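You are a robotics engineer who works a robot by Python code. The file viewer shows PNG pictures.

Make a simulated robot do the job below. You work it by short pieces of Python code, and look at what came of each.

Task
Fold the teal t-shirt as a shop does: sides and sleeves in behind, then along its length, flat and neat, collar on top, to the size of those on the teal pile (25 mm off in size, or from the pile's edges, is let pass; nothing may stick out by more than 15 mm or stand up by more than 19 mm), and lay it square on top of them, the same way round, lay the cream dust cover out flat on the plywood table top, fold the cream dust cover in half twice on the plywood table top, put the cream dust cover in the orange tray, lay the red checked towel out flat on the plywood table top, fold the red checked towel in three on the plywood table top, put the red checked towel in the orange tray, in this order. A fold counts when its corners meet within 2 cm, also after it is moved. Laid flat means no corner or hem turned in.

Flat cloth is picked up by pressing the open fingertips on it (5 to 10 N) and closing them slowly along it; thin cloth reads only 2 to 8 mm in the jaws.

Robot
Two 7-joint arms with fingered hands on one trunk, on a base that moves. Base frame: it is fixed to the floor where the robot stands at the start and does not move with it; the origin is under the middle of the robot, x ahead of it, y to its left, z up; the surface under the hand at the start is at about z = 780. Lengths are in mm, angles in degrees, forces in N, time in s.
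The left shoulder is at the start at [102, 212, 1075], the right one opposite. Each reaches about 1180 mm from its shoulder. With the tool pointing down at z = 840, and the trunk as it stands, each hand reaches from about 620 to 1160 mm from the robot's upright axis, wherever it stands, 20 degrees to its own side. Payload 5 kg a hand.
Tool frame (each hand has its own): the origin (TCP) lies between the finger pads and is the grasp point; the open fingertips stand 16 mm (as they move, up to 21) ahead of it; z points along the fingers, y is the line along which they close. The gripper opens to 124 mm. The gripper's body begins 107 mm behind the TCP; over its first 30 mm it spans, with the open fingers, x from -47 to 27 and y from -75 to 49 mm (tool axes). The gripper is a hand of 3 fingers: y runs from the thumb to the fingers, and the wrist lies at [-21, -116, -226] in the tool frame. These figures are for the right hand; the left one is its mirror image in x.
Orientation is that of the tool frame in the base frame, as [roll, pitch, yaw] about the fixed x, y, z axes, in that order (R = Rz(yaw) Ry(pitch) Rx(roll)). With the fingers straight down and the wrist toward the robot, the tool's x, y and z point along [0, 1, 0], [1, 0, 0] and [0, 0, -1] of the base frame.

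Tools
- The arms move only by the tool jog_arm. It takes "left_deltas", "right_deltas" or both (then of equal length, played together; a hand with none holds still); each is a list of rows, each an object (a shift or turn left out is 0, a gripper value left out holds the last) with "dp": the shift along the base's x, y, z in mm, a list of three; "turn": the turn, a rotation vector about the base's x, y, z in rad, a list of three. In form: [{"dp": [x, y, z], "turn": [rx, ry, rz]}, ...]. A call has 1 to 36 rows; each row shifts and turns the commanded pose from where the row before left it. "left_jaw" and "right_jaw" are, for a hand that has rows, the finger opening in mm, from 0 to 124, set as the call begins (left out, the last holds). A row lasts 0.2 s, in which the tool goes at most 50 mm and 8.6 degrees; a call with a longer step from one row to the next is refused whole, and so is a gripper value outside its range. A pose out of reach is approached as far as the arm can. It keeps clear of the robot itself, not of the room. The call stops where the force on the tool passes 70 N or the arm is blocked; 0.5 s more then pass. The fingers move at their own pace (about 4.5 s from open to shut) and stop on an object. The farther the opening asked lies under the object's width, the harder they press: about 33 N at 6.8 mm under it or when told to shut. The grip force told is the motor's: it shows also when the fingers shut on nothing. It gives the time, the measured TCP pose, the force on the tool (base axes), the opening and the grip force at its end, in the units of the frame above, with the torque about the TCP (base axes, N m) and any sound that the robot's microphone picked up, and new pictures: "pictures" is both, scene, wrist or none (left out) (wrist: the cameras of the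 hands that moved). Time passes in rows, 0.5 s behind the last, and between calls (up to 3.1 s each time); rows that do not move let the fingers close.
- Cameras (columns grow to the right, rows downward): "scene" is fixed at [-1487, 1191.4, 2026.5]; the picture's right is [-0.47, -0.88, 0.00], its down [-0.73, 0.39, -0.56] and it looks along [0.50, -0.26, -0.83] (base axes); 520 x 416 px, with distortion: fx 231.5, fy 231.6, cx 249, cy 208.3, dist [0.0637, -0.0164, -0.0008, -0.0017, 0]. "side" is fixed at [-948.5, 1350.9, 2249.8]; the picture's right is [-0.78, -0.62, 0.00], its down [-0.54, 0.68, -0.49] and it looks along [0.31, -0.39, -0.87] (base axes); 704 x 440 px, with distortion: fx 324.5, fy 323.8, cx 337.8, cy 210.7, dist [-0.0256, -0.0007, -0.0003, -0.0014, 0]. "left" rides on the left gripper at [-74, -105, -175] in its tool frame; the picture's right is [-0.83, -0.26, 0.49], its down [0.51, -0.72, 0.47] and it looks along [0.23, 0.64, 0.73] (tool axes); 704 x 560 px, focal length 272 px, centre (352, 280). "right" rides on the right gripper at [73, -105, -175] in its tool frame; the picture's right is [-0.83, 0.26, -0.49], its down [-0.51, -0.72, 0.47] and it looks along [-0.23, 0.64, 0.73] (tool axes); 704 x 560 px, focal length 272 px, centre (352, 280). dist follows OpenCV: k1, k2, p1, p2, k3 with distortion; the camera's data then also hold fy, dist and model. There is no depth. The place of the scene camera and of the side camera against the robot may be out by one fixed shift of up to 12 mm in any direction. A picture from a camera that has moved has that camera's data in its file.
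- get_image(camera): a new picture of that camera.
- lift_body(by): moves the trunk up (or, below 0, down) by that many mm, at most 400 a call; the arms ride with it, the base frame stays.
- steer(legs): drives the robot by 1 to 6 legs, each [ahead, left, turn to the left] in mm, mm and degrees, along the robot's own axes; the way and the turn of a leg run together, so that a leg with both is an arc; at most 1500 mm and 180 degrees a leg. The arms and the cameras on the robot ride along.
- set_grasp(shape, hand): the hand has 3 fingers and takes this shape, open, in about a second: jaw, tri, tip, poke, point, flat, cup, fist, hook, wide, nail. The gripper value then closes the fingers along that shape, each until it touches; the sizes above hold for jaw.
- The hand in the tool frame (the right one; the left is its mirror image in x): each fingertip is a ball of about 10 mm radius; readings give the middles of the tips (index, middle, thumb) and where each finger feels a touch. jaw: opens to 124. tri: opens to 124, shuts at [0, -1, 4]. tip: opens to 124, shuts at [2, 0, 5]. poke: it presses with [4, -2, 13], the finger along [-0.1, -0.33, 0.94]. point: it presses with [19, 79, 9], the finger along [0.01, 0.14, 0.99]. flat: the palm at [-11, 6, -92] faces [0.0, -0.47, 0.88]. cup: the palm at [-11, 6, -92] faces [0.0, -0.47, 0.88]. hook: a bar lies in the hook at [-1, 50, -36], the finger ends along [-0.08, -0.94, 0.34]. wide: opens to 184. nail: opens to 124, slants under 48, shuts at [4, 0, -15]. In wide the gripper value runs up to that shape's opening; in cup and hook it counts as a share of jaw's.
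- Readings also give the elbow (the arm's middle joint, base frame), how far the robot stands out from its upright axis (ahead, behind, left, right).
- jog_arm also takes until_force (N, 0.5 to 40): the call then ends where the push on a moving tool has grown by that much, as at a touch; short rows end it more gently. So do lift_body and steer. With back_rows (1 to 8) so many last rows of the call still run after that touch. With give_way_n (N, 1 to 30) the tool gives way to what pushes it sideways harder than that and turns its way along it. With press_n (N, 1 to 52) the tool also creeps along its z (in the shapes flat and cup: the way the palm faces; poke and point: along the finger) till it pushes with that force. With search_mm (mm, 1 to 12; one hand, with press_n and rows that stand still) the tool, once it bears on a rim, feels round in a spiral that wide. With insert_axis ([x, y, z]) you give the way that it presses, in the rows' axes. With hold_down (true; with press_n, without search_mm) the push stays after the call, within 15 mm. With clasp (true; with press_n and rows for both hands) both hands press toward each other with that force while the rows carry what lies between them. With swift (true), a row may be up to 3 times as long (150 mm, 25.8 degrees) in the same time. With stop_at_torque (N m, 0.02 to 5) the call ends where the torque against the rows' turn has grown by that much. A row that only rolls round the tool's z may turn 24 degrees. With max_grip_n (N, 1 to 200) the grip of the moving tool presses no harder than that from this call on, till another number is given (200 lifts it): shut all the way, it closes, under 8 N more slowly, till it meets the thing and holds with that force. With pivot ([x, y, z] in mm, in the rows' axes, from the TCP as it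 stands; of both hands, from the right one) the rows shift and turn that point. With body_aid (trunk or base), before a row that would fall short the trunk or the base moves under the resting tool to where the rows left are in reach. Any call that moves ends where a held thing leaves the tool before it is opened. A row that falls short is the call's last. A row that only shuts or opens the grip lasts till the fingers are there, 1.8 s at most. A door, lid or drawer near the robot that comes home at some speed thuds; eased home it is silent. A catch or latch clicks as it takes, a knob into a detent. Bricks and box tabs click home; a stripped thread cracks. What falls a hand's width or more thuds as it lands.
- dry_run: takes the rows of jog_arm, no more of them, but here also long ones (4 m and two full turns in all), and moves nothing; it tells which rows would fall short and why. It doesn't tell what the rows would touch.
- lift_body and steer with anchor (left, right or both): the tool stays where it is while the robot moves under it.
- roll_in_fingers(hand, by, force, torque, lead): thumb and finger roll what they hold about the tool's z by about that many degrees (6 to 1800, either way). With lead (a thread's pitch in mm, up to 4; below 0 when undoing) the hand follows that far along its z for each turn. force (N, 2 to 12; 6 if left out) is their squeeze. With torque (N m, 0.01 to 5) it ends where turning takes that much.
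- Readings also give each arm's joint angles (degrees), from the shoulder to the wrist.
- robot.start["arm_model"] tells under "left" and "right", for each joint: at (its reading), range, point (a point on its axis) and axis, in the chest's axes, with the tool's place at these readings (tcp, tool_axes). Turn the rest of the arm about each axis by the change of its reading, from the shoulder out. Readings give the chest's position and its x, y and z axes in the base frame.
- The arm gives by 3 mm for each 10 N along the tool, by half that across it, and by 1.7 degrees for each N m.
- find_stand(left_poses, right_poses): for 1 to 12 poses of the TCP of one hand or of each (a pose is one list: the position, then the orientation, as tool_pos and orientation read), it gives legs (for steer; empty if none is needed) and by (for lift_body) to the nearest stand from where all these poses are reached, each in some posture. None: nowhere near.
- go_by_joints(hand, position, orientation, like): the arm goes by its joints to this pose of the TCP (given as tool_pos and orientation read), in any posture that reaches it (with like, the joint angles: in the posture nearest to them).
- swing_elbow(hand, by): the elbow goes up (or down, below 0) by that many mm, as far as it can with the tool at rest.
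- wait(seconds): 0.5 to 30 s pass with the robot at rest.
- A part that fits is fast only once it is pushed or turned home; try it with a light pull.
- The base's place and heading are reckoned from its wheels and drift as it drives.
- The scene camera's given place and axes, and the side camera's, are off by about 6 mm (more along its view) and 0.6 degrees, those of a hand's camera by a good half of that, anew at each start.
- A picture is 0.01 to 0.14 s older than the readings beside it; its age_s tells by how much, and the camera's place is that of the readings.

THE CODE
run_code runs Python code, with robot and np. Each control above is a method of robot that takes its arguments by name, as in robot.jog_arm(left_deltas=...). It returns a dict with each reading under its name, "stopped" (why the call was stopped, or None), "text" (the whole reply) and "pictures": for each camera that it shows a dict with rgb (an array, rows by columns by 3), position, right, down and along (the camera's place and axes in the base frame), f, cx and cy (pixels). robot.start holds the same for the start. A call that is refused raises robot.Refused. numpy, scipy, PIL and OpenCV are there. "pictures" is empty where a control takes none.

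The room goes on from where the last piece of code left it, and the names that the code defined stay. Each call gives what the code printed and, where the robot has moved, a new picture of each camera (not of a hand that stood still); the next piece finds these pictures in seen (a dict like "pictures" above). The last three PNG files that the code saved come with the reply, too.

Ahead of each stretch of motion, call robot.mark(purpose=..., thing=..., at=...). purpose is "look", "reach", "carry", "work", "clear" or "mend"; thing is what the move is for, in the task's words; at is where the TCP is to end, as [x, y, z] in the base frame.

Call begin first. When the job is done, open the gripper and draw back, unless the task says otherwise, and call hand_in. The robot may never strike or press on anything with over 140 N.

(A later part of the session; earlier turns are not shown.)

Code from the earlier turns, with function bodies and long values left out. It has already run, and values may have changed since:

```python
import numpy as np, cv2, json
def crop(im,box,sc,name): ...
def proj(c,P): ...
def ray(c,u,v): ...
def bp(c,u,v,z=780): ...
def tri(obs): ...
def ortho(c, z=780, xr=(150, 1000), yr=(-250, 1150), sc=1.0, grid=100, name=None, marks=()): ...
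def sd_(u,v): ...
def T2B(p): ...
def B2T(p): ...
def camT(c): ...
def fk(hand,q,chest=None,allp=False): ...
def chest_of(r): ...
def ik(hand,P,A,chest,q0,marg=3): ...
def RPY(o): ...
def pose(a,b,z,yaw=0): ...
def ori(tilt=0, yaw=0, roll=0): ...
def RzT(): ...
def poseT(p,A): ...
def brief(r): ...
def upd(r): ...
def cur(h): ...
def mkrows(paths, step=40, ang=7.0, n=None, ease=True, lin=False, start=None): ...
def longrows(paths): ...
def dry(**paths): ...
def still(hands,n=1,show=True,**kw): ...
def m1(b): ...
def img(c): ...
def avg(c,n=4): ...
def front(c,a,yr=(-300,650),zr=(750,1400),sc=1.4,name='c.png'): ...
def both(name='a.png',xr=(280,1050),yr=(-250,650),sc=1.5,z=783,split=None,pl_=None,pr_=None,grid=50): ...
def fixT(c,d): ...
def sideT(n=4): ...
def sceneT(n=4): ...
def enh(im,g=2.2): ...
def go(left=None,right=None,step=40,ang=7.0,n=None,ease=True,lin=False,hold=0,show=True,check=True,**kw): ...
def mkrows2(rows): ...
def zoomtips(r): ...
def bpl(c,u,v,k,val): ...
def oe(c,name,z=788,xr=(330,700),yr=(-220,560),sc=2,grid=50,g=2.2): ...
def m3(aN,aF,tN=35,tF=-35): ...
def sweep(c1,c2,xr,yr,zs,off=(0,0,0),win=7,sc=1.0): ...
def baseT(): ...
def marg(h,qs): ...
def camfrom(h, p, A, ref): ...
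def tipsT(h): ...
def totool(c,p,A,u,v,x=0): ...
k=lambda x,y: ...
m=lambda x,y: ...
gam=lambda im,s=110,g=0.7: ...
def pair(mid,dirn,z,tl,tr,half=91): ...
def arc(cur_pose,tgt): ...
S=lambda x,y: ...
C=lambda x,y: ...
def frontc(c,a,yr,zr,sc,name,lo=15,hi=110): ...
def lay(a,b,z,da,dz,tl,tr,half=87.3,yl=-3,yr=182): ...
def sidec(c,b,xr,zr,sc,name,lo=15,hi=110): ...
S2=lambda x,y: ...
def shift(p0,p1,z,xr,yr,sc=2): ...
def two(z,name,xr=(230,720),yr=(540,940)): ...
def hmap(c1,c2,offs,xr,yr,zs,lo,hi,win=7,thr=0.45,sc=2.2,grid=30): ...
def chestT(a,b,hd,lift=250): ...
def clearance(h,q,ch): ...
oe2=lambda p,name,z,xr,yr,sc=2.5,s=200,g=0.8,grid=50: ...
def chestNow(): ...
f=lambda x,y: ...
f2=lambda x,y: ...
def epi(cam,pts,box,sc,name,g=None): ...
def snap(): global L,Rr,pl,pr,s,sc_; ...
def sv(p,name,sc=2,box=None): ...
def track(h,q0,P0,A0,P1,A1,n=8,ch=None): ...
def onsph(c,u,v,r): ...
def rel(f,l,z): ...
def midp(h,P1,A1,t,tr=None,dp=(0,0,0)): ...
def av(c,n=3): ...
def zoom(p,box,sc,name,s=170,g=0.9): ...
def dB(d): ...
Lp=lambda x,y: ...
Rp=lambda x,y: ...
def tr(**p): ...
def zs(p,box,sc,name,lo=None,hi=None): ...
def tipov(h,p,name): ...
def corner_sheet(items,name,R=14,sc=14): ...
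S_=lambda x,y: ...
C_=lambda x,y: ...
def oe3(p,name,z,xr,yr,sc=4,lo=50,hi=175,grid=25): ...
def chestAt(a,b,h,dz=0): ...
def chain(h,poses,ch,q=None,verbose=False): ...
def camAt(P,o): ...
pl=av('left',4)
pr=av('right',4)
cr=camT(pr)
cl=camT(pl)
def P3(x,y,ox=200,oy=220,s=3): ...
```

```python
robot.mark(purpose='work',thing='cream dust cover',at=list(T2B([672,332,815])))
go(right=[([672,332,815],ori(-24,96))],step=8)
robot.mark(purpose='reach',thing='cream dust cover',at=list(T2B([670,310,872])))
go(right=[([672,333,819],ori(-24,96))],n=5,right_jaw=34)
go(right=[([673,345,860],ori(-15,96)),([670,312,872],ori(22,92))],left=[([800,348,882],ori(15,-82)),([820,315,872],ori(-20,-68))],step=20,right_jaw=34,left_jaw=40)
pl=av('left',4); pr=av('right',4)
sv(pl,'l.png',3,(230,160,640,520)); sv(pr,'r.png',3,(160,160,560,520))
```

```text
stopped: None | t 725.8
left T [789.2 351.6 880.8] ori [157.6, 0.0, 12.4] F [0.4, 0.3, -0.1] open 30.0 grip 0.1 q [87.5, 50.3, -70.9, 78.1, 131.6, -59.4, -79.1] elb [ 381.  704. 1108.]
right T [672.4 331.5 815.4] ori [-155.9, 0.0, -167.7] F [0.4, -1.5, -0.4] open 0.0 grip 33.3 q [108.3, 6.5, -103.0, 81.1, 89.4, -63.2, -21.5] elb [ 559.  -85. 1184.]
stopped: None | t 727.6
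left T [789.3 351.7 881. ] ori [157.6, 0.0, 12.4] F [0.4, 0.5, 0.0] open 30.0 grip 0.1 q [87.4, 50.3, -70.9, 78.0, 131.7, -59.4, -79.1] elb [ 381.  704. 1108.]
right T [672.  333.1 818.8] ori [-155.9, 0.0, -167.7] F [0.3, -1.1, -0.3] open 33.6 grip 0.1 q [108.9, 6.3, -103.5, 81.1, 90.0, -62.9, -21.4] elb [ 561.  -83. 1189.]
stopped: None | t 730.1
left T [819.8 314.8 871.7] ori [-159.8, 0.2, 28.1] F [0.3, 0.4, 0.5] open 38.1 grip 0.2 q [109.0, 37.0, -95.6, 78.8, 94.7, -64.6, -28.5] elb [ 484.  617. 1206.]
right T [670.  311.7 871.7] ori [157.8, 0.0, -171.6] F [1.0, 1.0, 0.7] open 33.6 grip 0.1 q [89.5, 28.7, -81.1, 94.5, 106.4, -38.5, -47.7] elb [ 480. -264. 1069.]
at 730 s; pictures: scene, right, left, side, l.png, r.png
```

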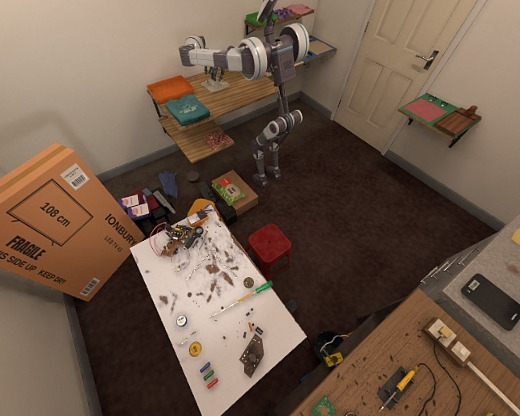

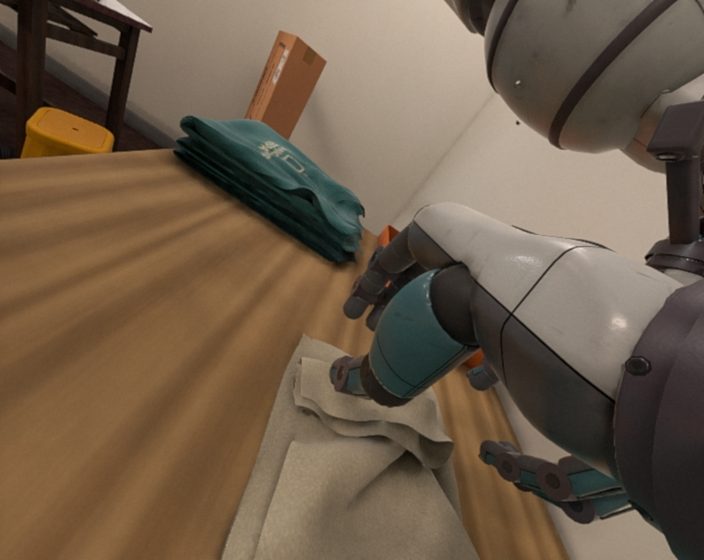

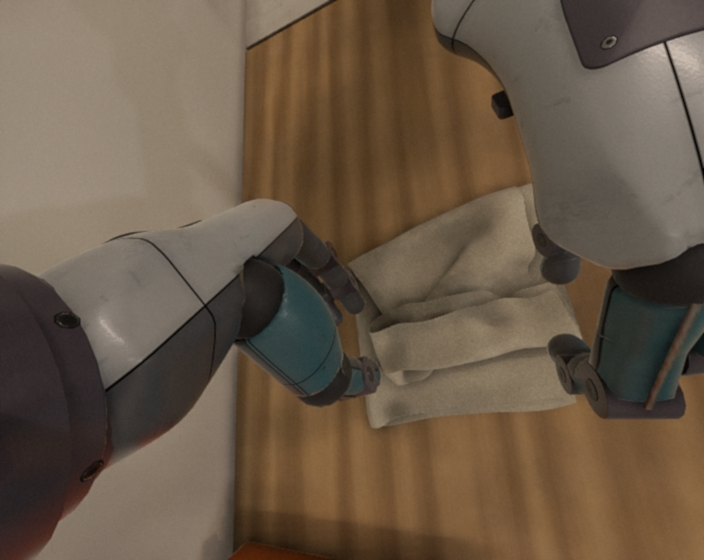

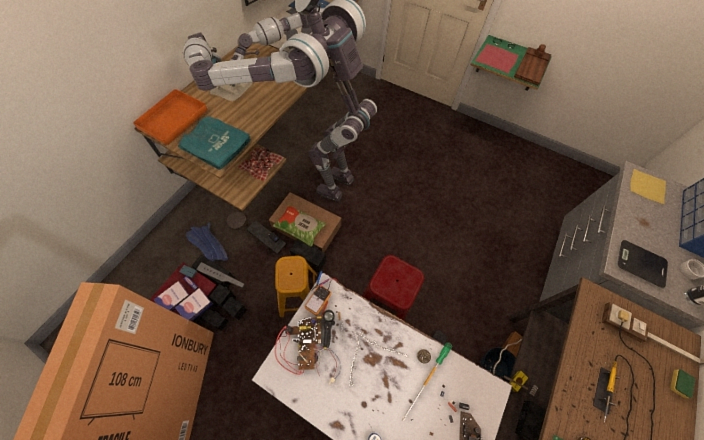

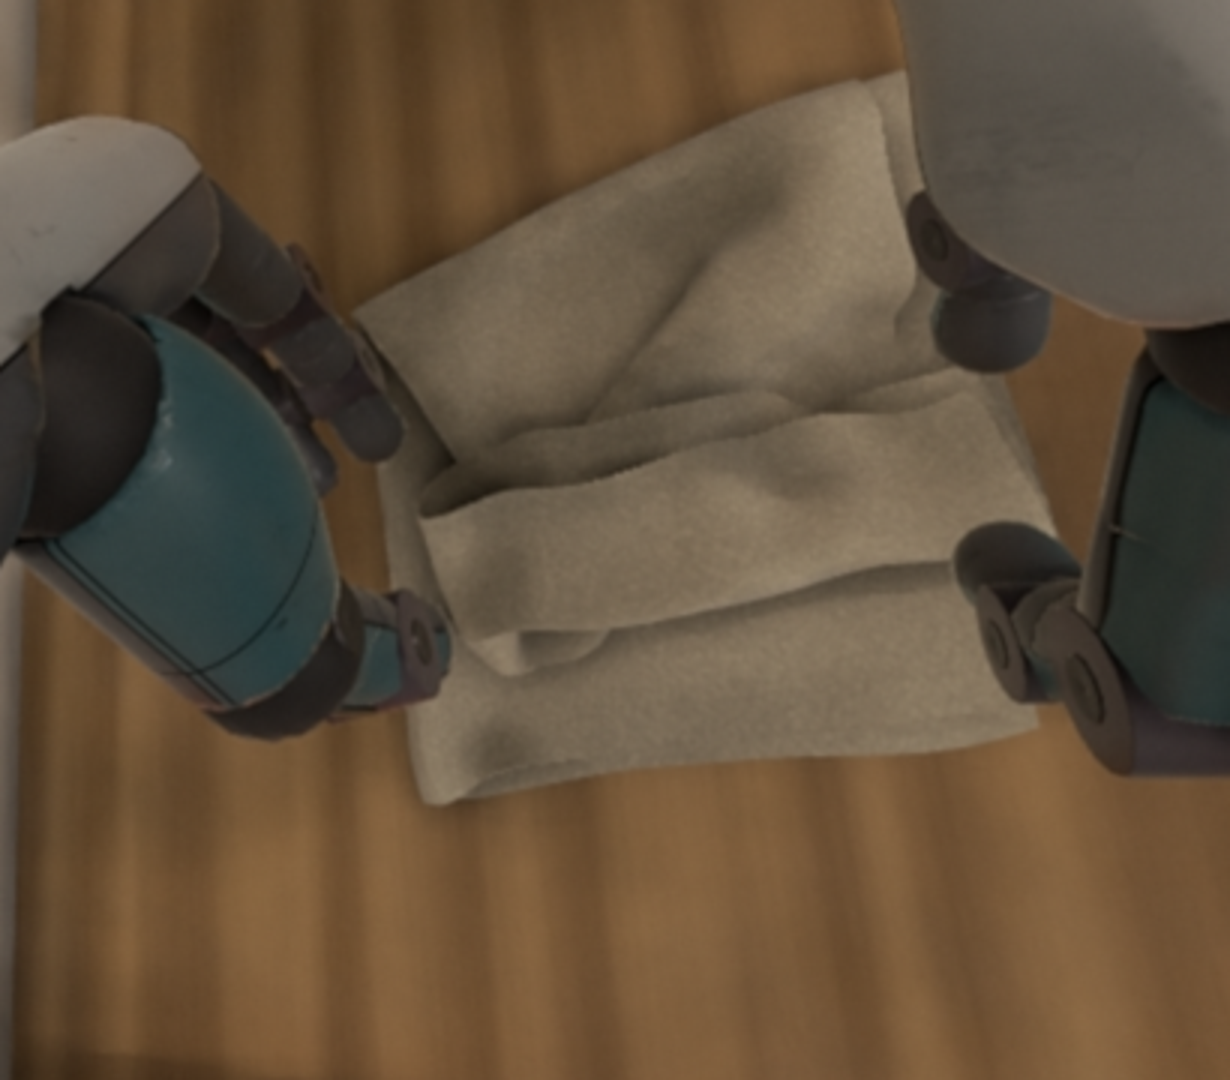

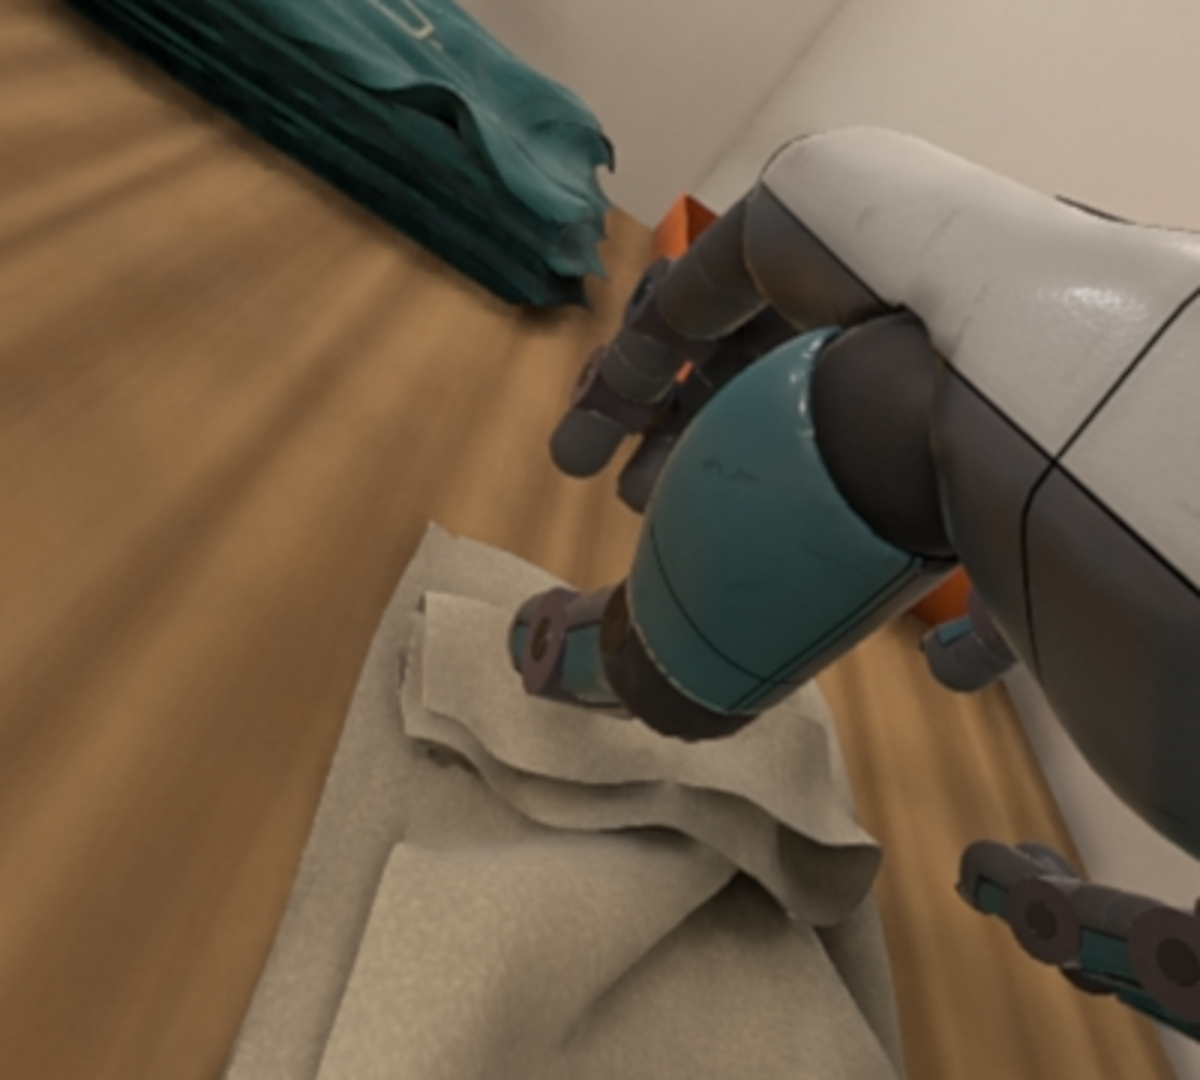

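```python
cr=camT(pr); cl=camT(pl)
R=lambda x,y:(160+x/3,160+y/3); L=lambda x,y:(230+x/3-2,160+y/3)
def T(nm,r,l):
    p,e=tri([(cr,*R(*r)),(cl,*L(*l))]); print(nm,p.round(0),np.round(e,1).tolist())
T('farT',(880,847),(420,517))
T('nearT',(428,708),(972,393))
T('nearB',(407,735),(958,368))
T('farB',(818,925),(440,470))
T('hump',(398,843),(915,280))
T('Tmid',(672,780),(740,440))
zs(pr,(270,340,470,490),6,'z.png',60,175)
zs(pl,(340,250,600,420),5,'z2.png',50,160)
oe3(pl,'o2.png',800,(620,900),(150,430),sc=4,lo=40,hi=160)
```

```text
farT [820. 311. 822.] [[0.8, 0.8], [0.8, 0.6]]
nearT [663. 292. 808.] [[0.5, 1.0], [1.2, 0.4]]
nearB [663. 285. 803.] [[1.4, 2.6], [3.1, 1.0]]
farB [818. 296. 794.] [[3.0, 3.0], [2.7, 1.9]]
hump [668. 258. 803.] [[1.4, 2.7], [2.5, 0.9]]
Tmid [728. 296. 826.] [[-3.4, -4.7], [-5.0, -2.9]]
at 730 s; pictures: z.png, z2.png, o2.png
```

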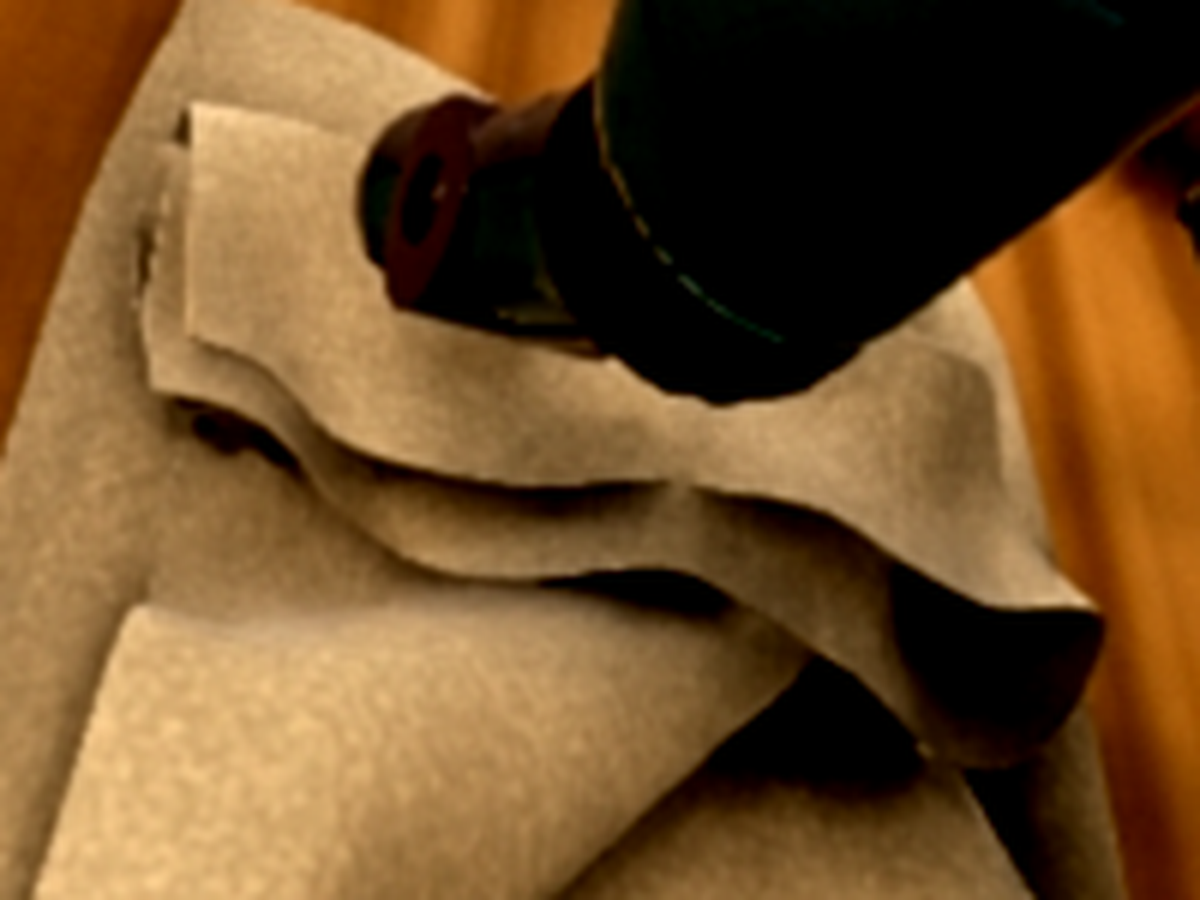

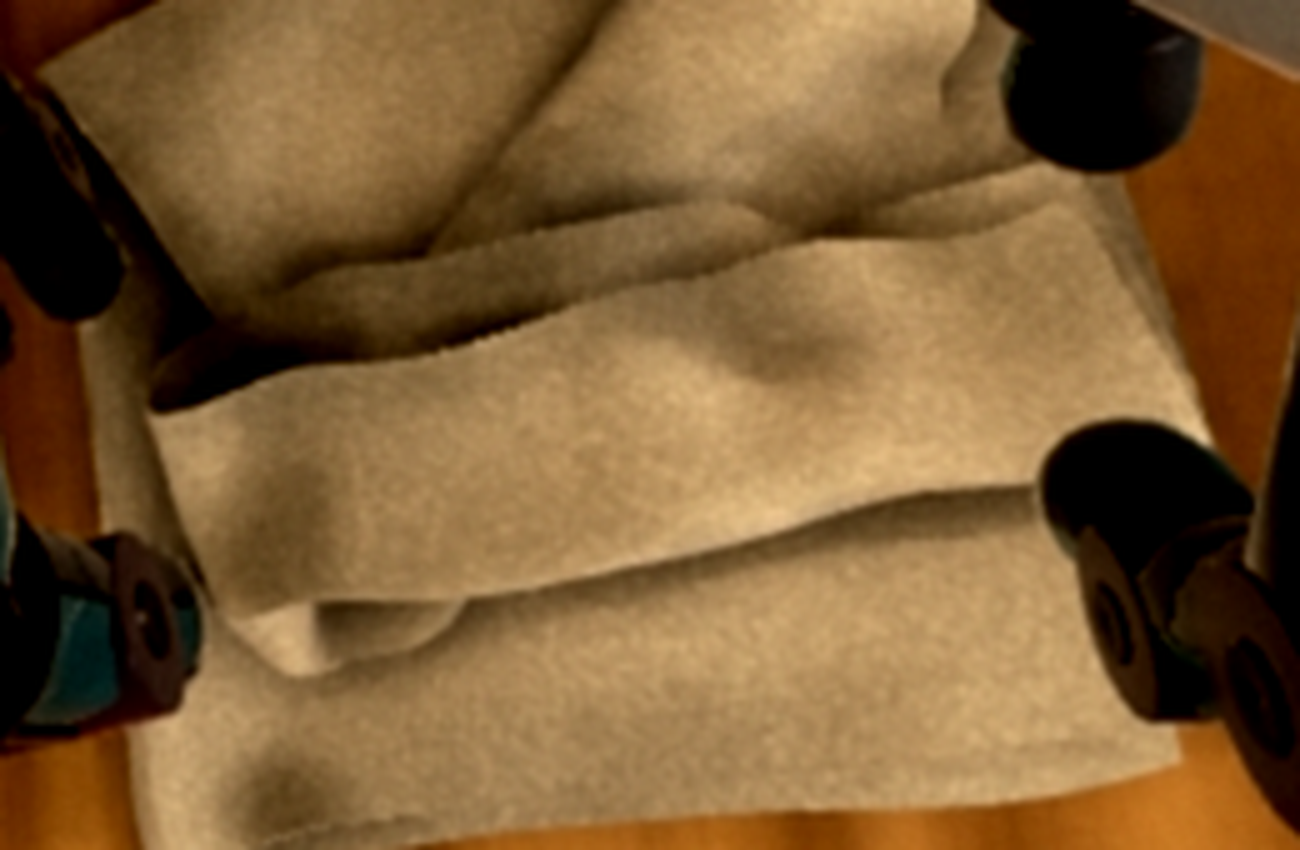

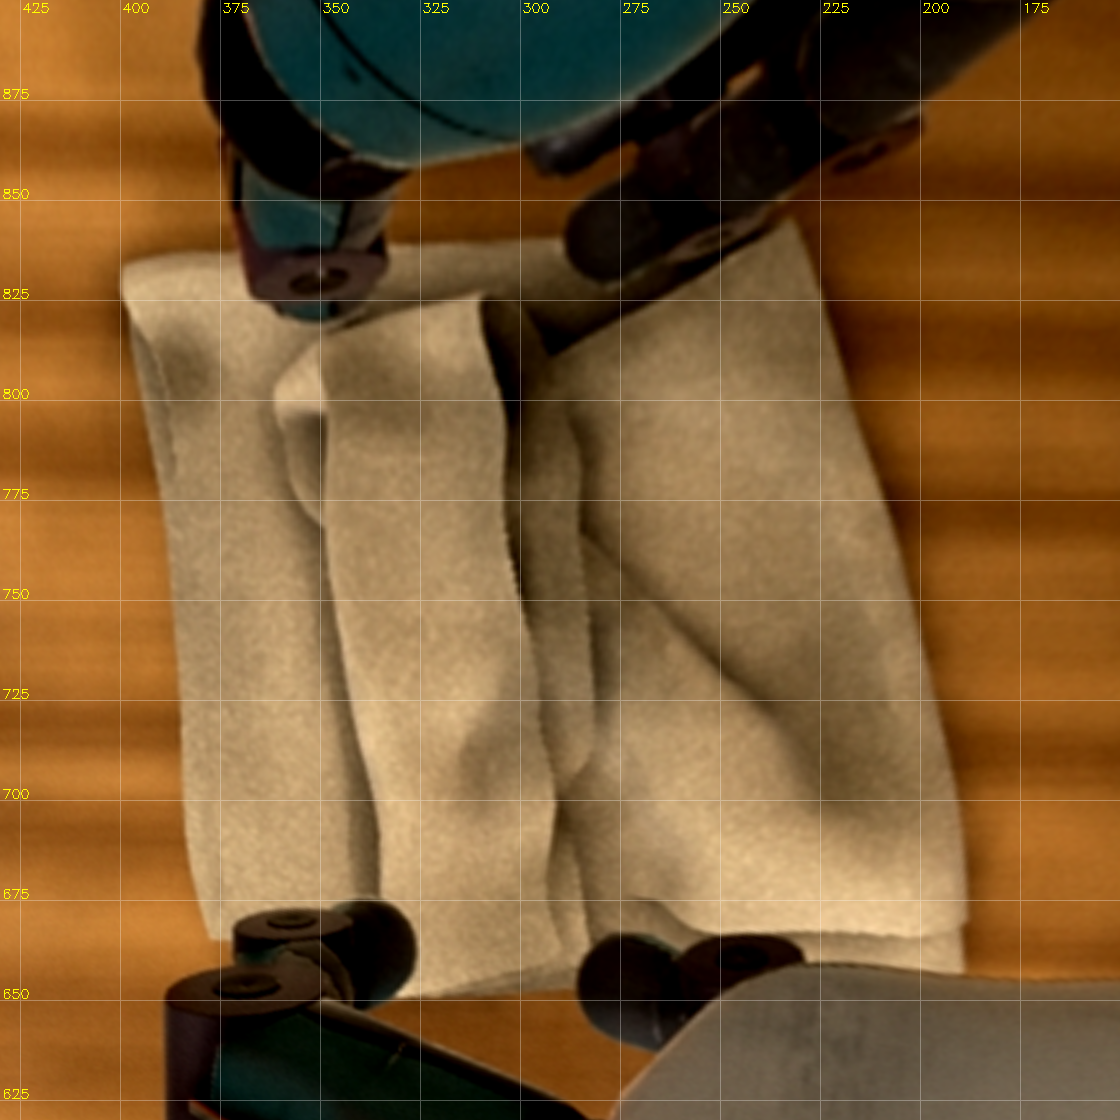

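```python
def curve3(c1,pts1,c2,pts2,n=40):
    pts2=np.array(pts2,float); s=np.linspace(0,len(pts2)-1,n*len(pts2))
    P2=np.stack([np.interp(s,np.arange(len(pts2)),pts2[:,k]) for k in (0,1)],1)
    out=[]
    for u,v in pts1:
        best=None
        for q in P2[::4]:
            p,e=tri([(c1,u,v),(c2,q[0],q[1])]); r=np.abs(e).sum()
            if best is None or r<best[0]: best=(r,p)
        out.append((best[1].round(0).tolist(),round(best[0],1)))
    return out
R6=lambda P:[(270+x/6,340+y/6) for x,y in P]; L5=lambda P:[(340+x/5-2,250+y/5) for x,y in P]
Br=R6([(152,390),(200,398),(250,415),(290,450),(330,510),(400,555),(480,580),(560,578),(660,568),(740,603),(810,655),(880,715),(930,760),(1000,765),(1070,715),(1102,630)])
Bl=L5([(1070,158),(1040,165),(950,185),(860,213),(800,235),(760,212),(720,200),(600,218),(440,252),(330,268),(270,295),(210,325),(170,360),(150,405)])
for o in curve3(cr,Br,cl,Bl): print('B',o)
Tr=R6([(188,335),(260,360),(330,435),(420,470),(550,486),(680,484),(820,510),(900,570),(990,607),(1098,612)])
Tl=L5([(1057,205),(960,238),(830,238),(700,275),(570,305),(440,352),(310,367),(150,412)])
for o in curve3(cr,Tr,cl,Tl): print('T',o)
```

```text
B ([661.0, 284.0, 805.0], np.float64(3.7))
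B ([666.0, 284.0, 808.0], np.float64(0.2))
B ([673.0, 285.0, 808.0], np.float64(0.8))
B ([681.0, 286.0, 804.0], np.float64(0.6))
B ([693.0, 287.0, 795.0], np.float64(0.0))
B ([705.0, 286.0, 794.0], np.float64(0.1))
B ([714.0, 283.0, 802.0], np.float64(0.2))
B ([723.0, 284.0, 809.0], np.float64(1.2))
B ([733.0, 285.0, 818.0], np.float64(0.1))
B ([748.0, 286.0, 818.0], np.float64(0.6))
B ([764.0, 287.0, 814.0], np.float64(1.2))
B ([780.0, 286.0, 810.0], np.float64(0.6))
B ([795.0, 288.0, 803.0], np.float64(0.4))
B ([809.0, 293.0, 804.0], np.float64(0.5))
B ([819.0, 301.0, 811.0], np.float64(0.3))
B ([802.0, 297.0, 835.0], np.float64(0.0))
T ([664.0, 292.0, 806.0], np.float64(7.2))
T ([672.0, 293.0, 809.0], np.float64(0.6))
T ([688.0, 293.0, 801.0], np.float64(1.2))
T ([701.0, 292.0, 805.0], np.float64(0.0))
T ([720.0, 296.0, 809.0], np.float64(0.4))
T ([736.0, 299.0, 819.0], np.float64(0.7))
T ([761.0, 305.0, 821.0], np.float64(0.7))
T ([781.0, 305.0, 817.0], np.float64(0.5))
T ([800.0, 307.0, 816.0], np.float64(1.4))
T ([815.0, 310.0, 824.0], np.float64(1.4))
at 730 s; pictures: none, as the robot has not moved
```

```python
robot.mark(purpose='reach',thing='cream dust cover',at=list(T2B([674,290,818.5])))
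go(right=[([674,290,845],ori(30,92)),([674,290,818.5],ori(30,92))],left=[([809,298,848],ori(-30,-72)),([809,298,820],ori(-30,-72))],step=12,right_jaw=30,left_jaw=40)
print(tipsT('left'),tipsT('right'))
pl=av('left',4); pr=av('right',4)
sv(pl,'l.png',3,(260,180,660,500)); sv(pr,'r.png',3,(220,220,560,540))
```

```text
stopped: None | t 732.0
left T [809.5 298.2 819.6] ori [-150.1, 0.0, 24.4] F [0.1, 0.4, 0.2] open 38.1 grip 0.2 q [108.4, 30.5, -100.6, 75.0, 90.8, -68.1, -27.6] elb [ 509.  571. 1193.]
right T [674.  290.2 818.4] ori [150.2, -0.1, -171.7] F [1.5, 1.6, 0.8] open 29.7 grip 0.1 q [79.1, 29.8, -74.1, 90.1, 115.5, -39.1, -65.4] elb [ 438. -274. 1004.]
[[808.1 272.8 799.9]
 [831.2 281.7 800.7]
 [800.1 326.  832.2]] [[663.9 312.6 825.7]
 [687.9 315.4 826.6]
 [675.  269.3 802.4]]
at 732 s; pictures: scene, right, left, side, l.png, r.png
```

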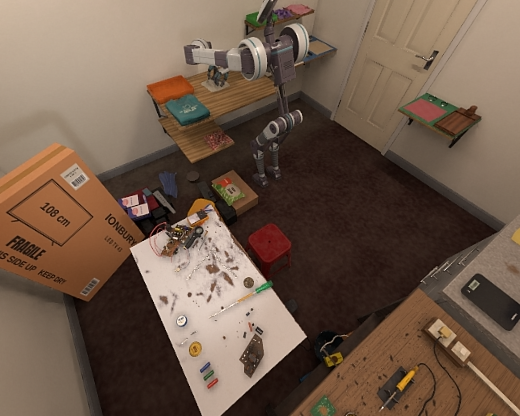

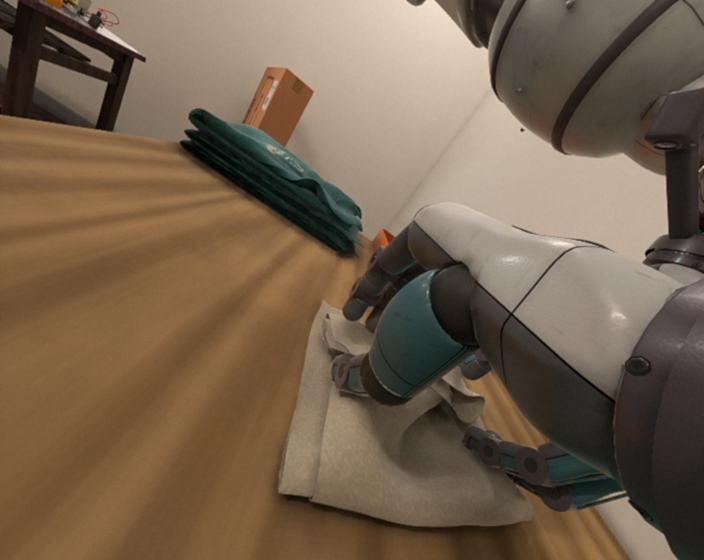

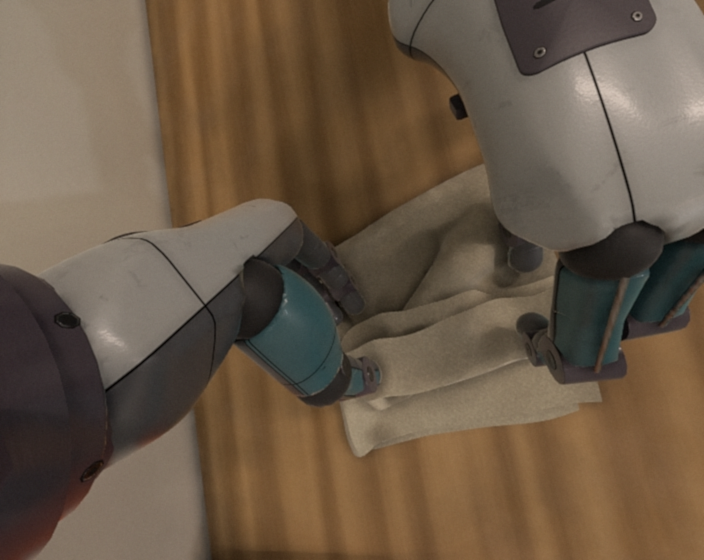

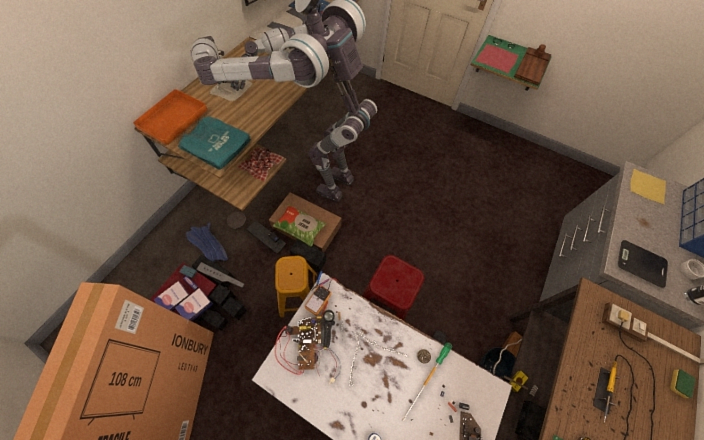

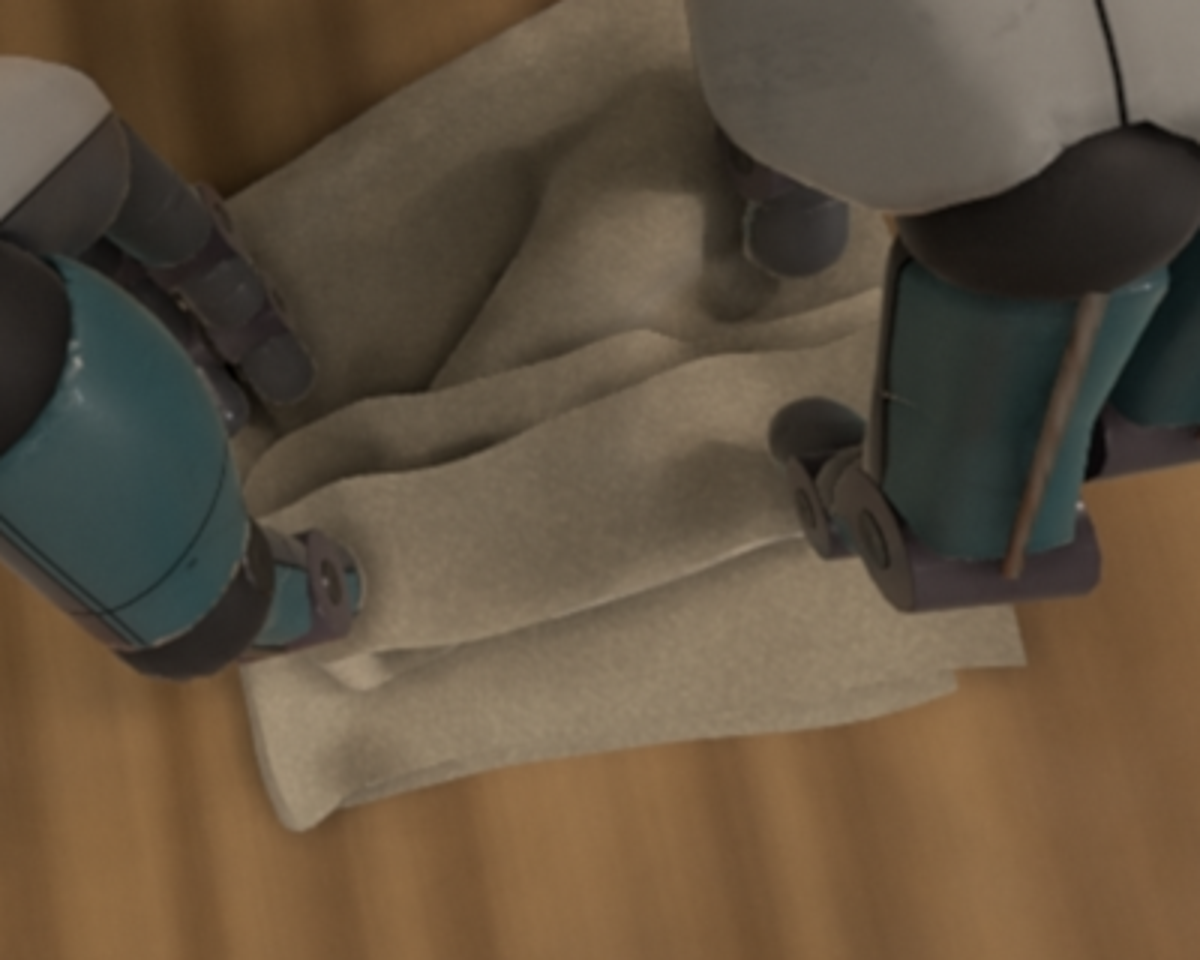

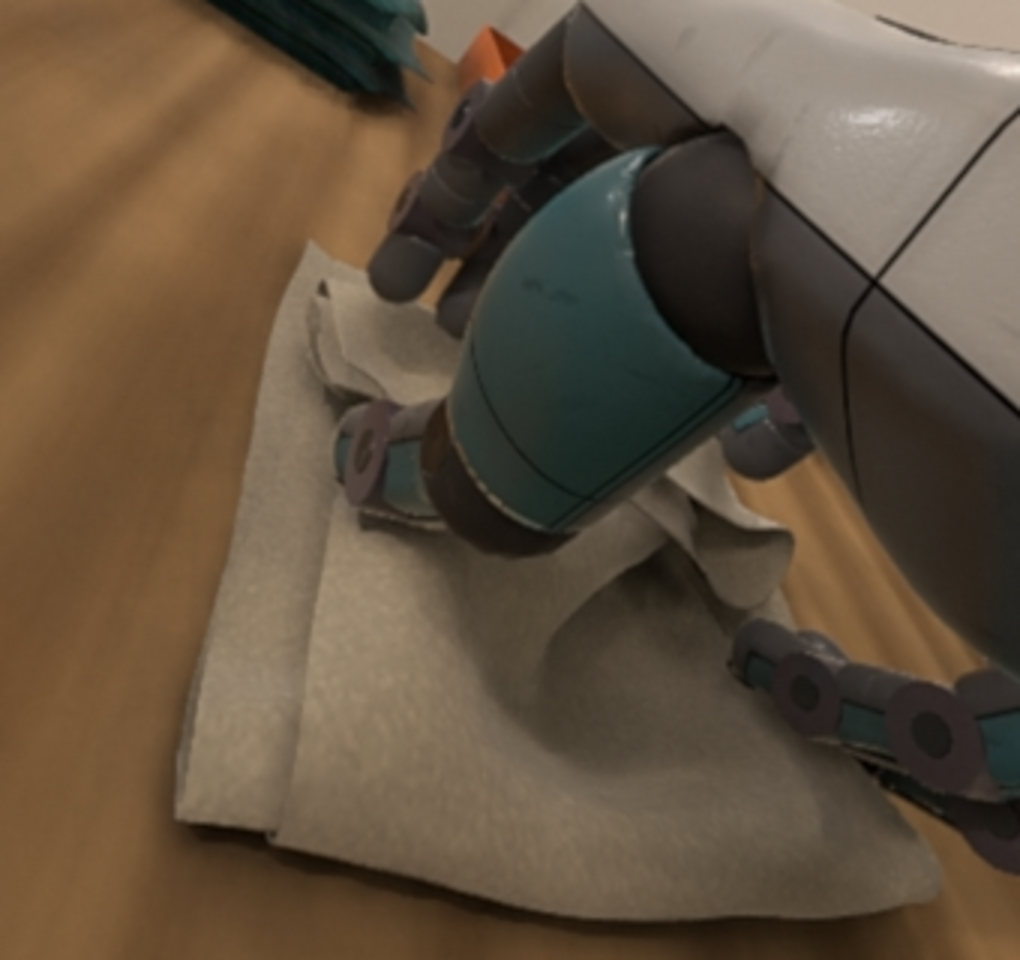

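```python
go(right=[([674,298,814.5],ori(30,92))],left=[([805,309,814.5],ori(-30,-72))],n=4,ease=False,right_jaw=14,left_jaw=18)
print(tipsT('left'),tipsT('right'))
pl=av('left',4); pr=av('right',4)
sv(pl,'l.png',3,(260,180,660,500)); sv(pr,'r.png',3,(220,220,560,540))
```

```text
stopped: None | t 733.3
left T [804.8 309.2 815.2] ori [-150.1, -0.1, 24.5] F [0.4, 0.2, 0.4] open 18.9 grip 12.2 q [108.0, 31.8, -100.6, 76.0, 90.3, -67.8, -27.8] elb [ 504.  580. 1191.]
right T [673.6 298.2 814. ] ori [149.9, 0.2, -171.6] F [1.5, 1.6, 0.9] open 14.1 grip 0.0 q [78.5, 28.9, -73.9, 89.5, 115.2, -38.7, -65.9] elb [ 438. -267.  999.]
[[800.9 296.6 804.6]
 [823.6 303.1 803.6]
 [799.7 321.5 820.1]] [[663.8 309.2 816.5]
 [688.  314.1 818.6]
 [672.6 288.5 805.9]]
at 734 s; pictures: scene, right, left, side, l.png, r.png
```

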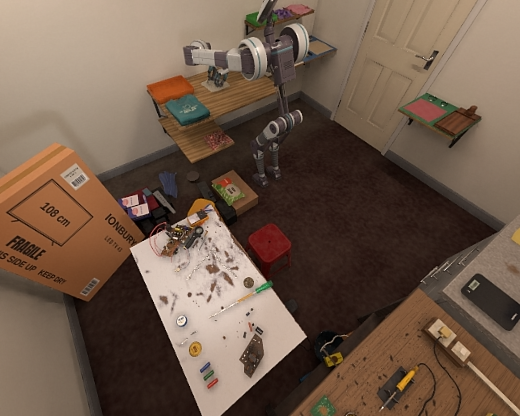

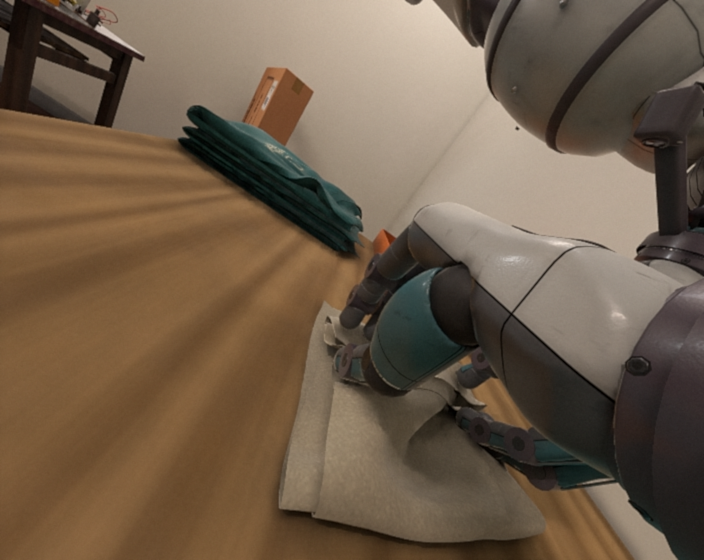

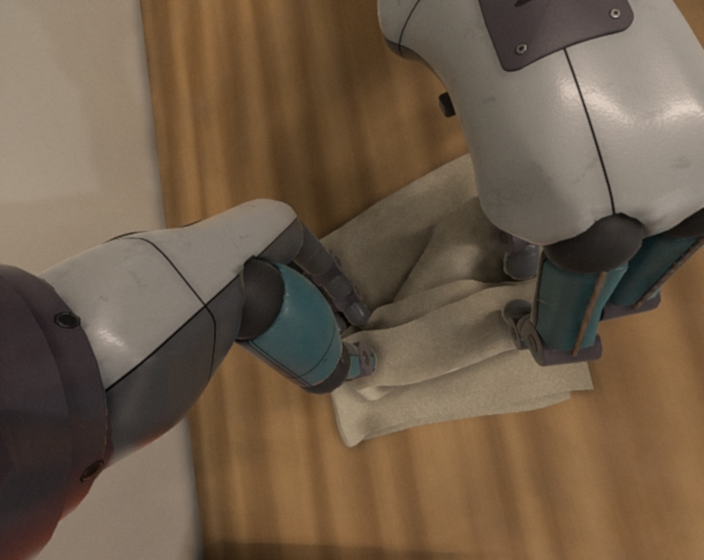

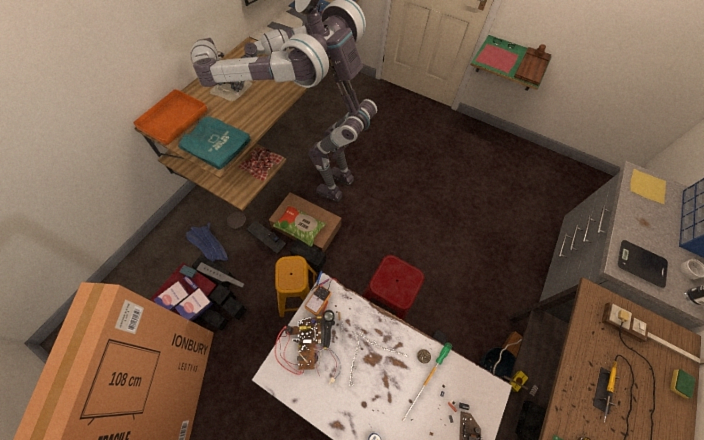

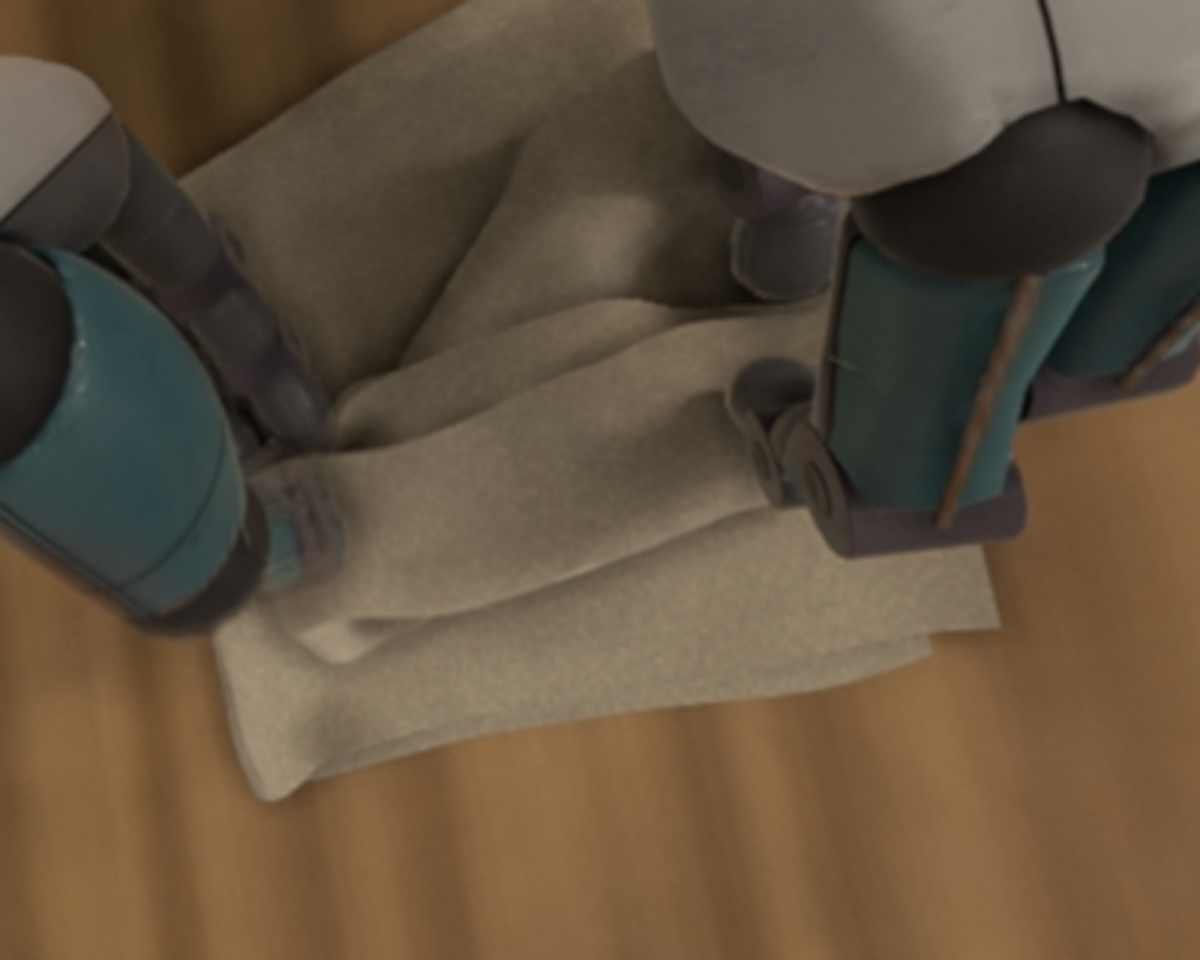

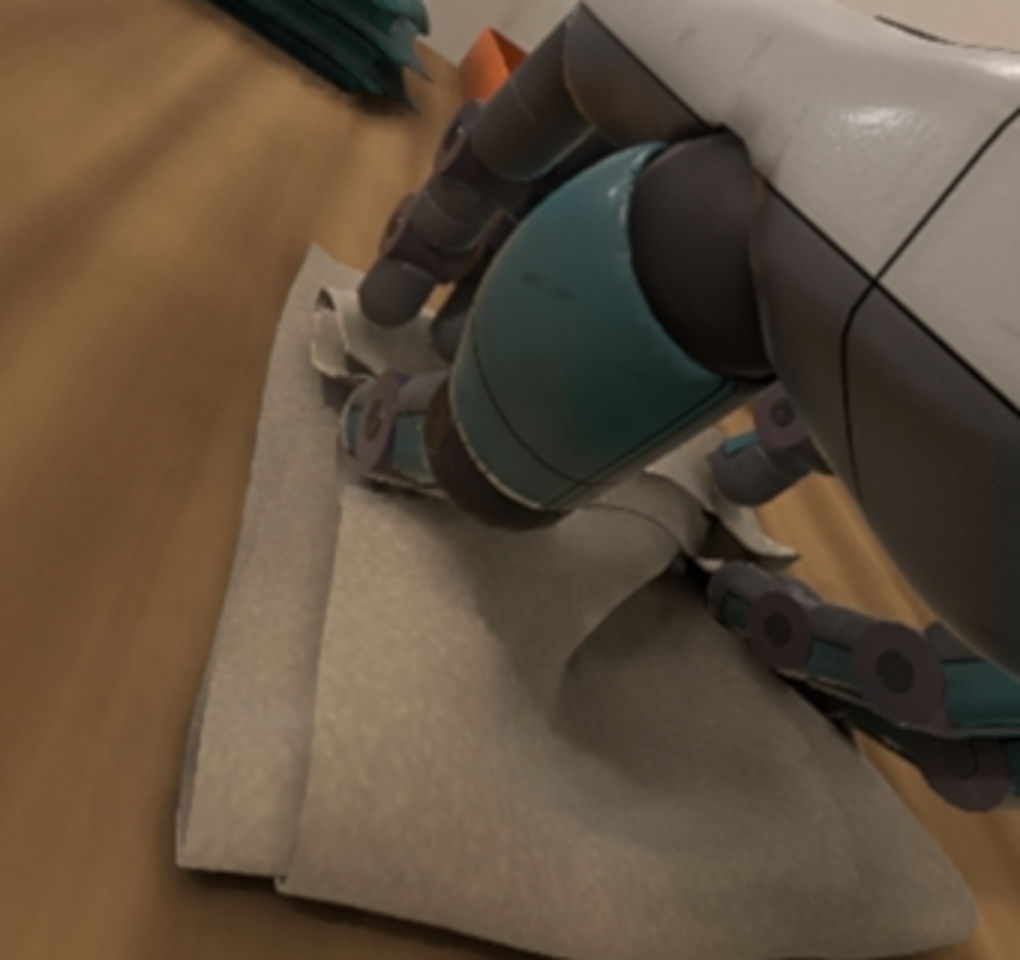

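```python
pl=av('left',4); pr=av('right',4)
zs(pr,(300,290,420,410),9,'z.png',30,170)
zs(pr,(420,340,540,460),9,'z1.png',30,170)
zs(pl,(310,230,570,420),5,'z2.png',30,150)
print(pl.keys())
```

```text
dict_keys(['position', 'right', 'down', 'along', 'f', 'cx', 'cy', 'age_s', 'rgb'])
at 734 s; pictures: z.png, z1.png, z2.png
```

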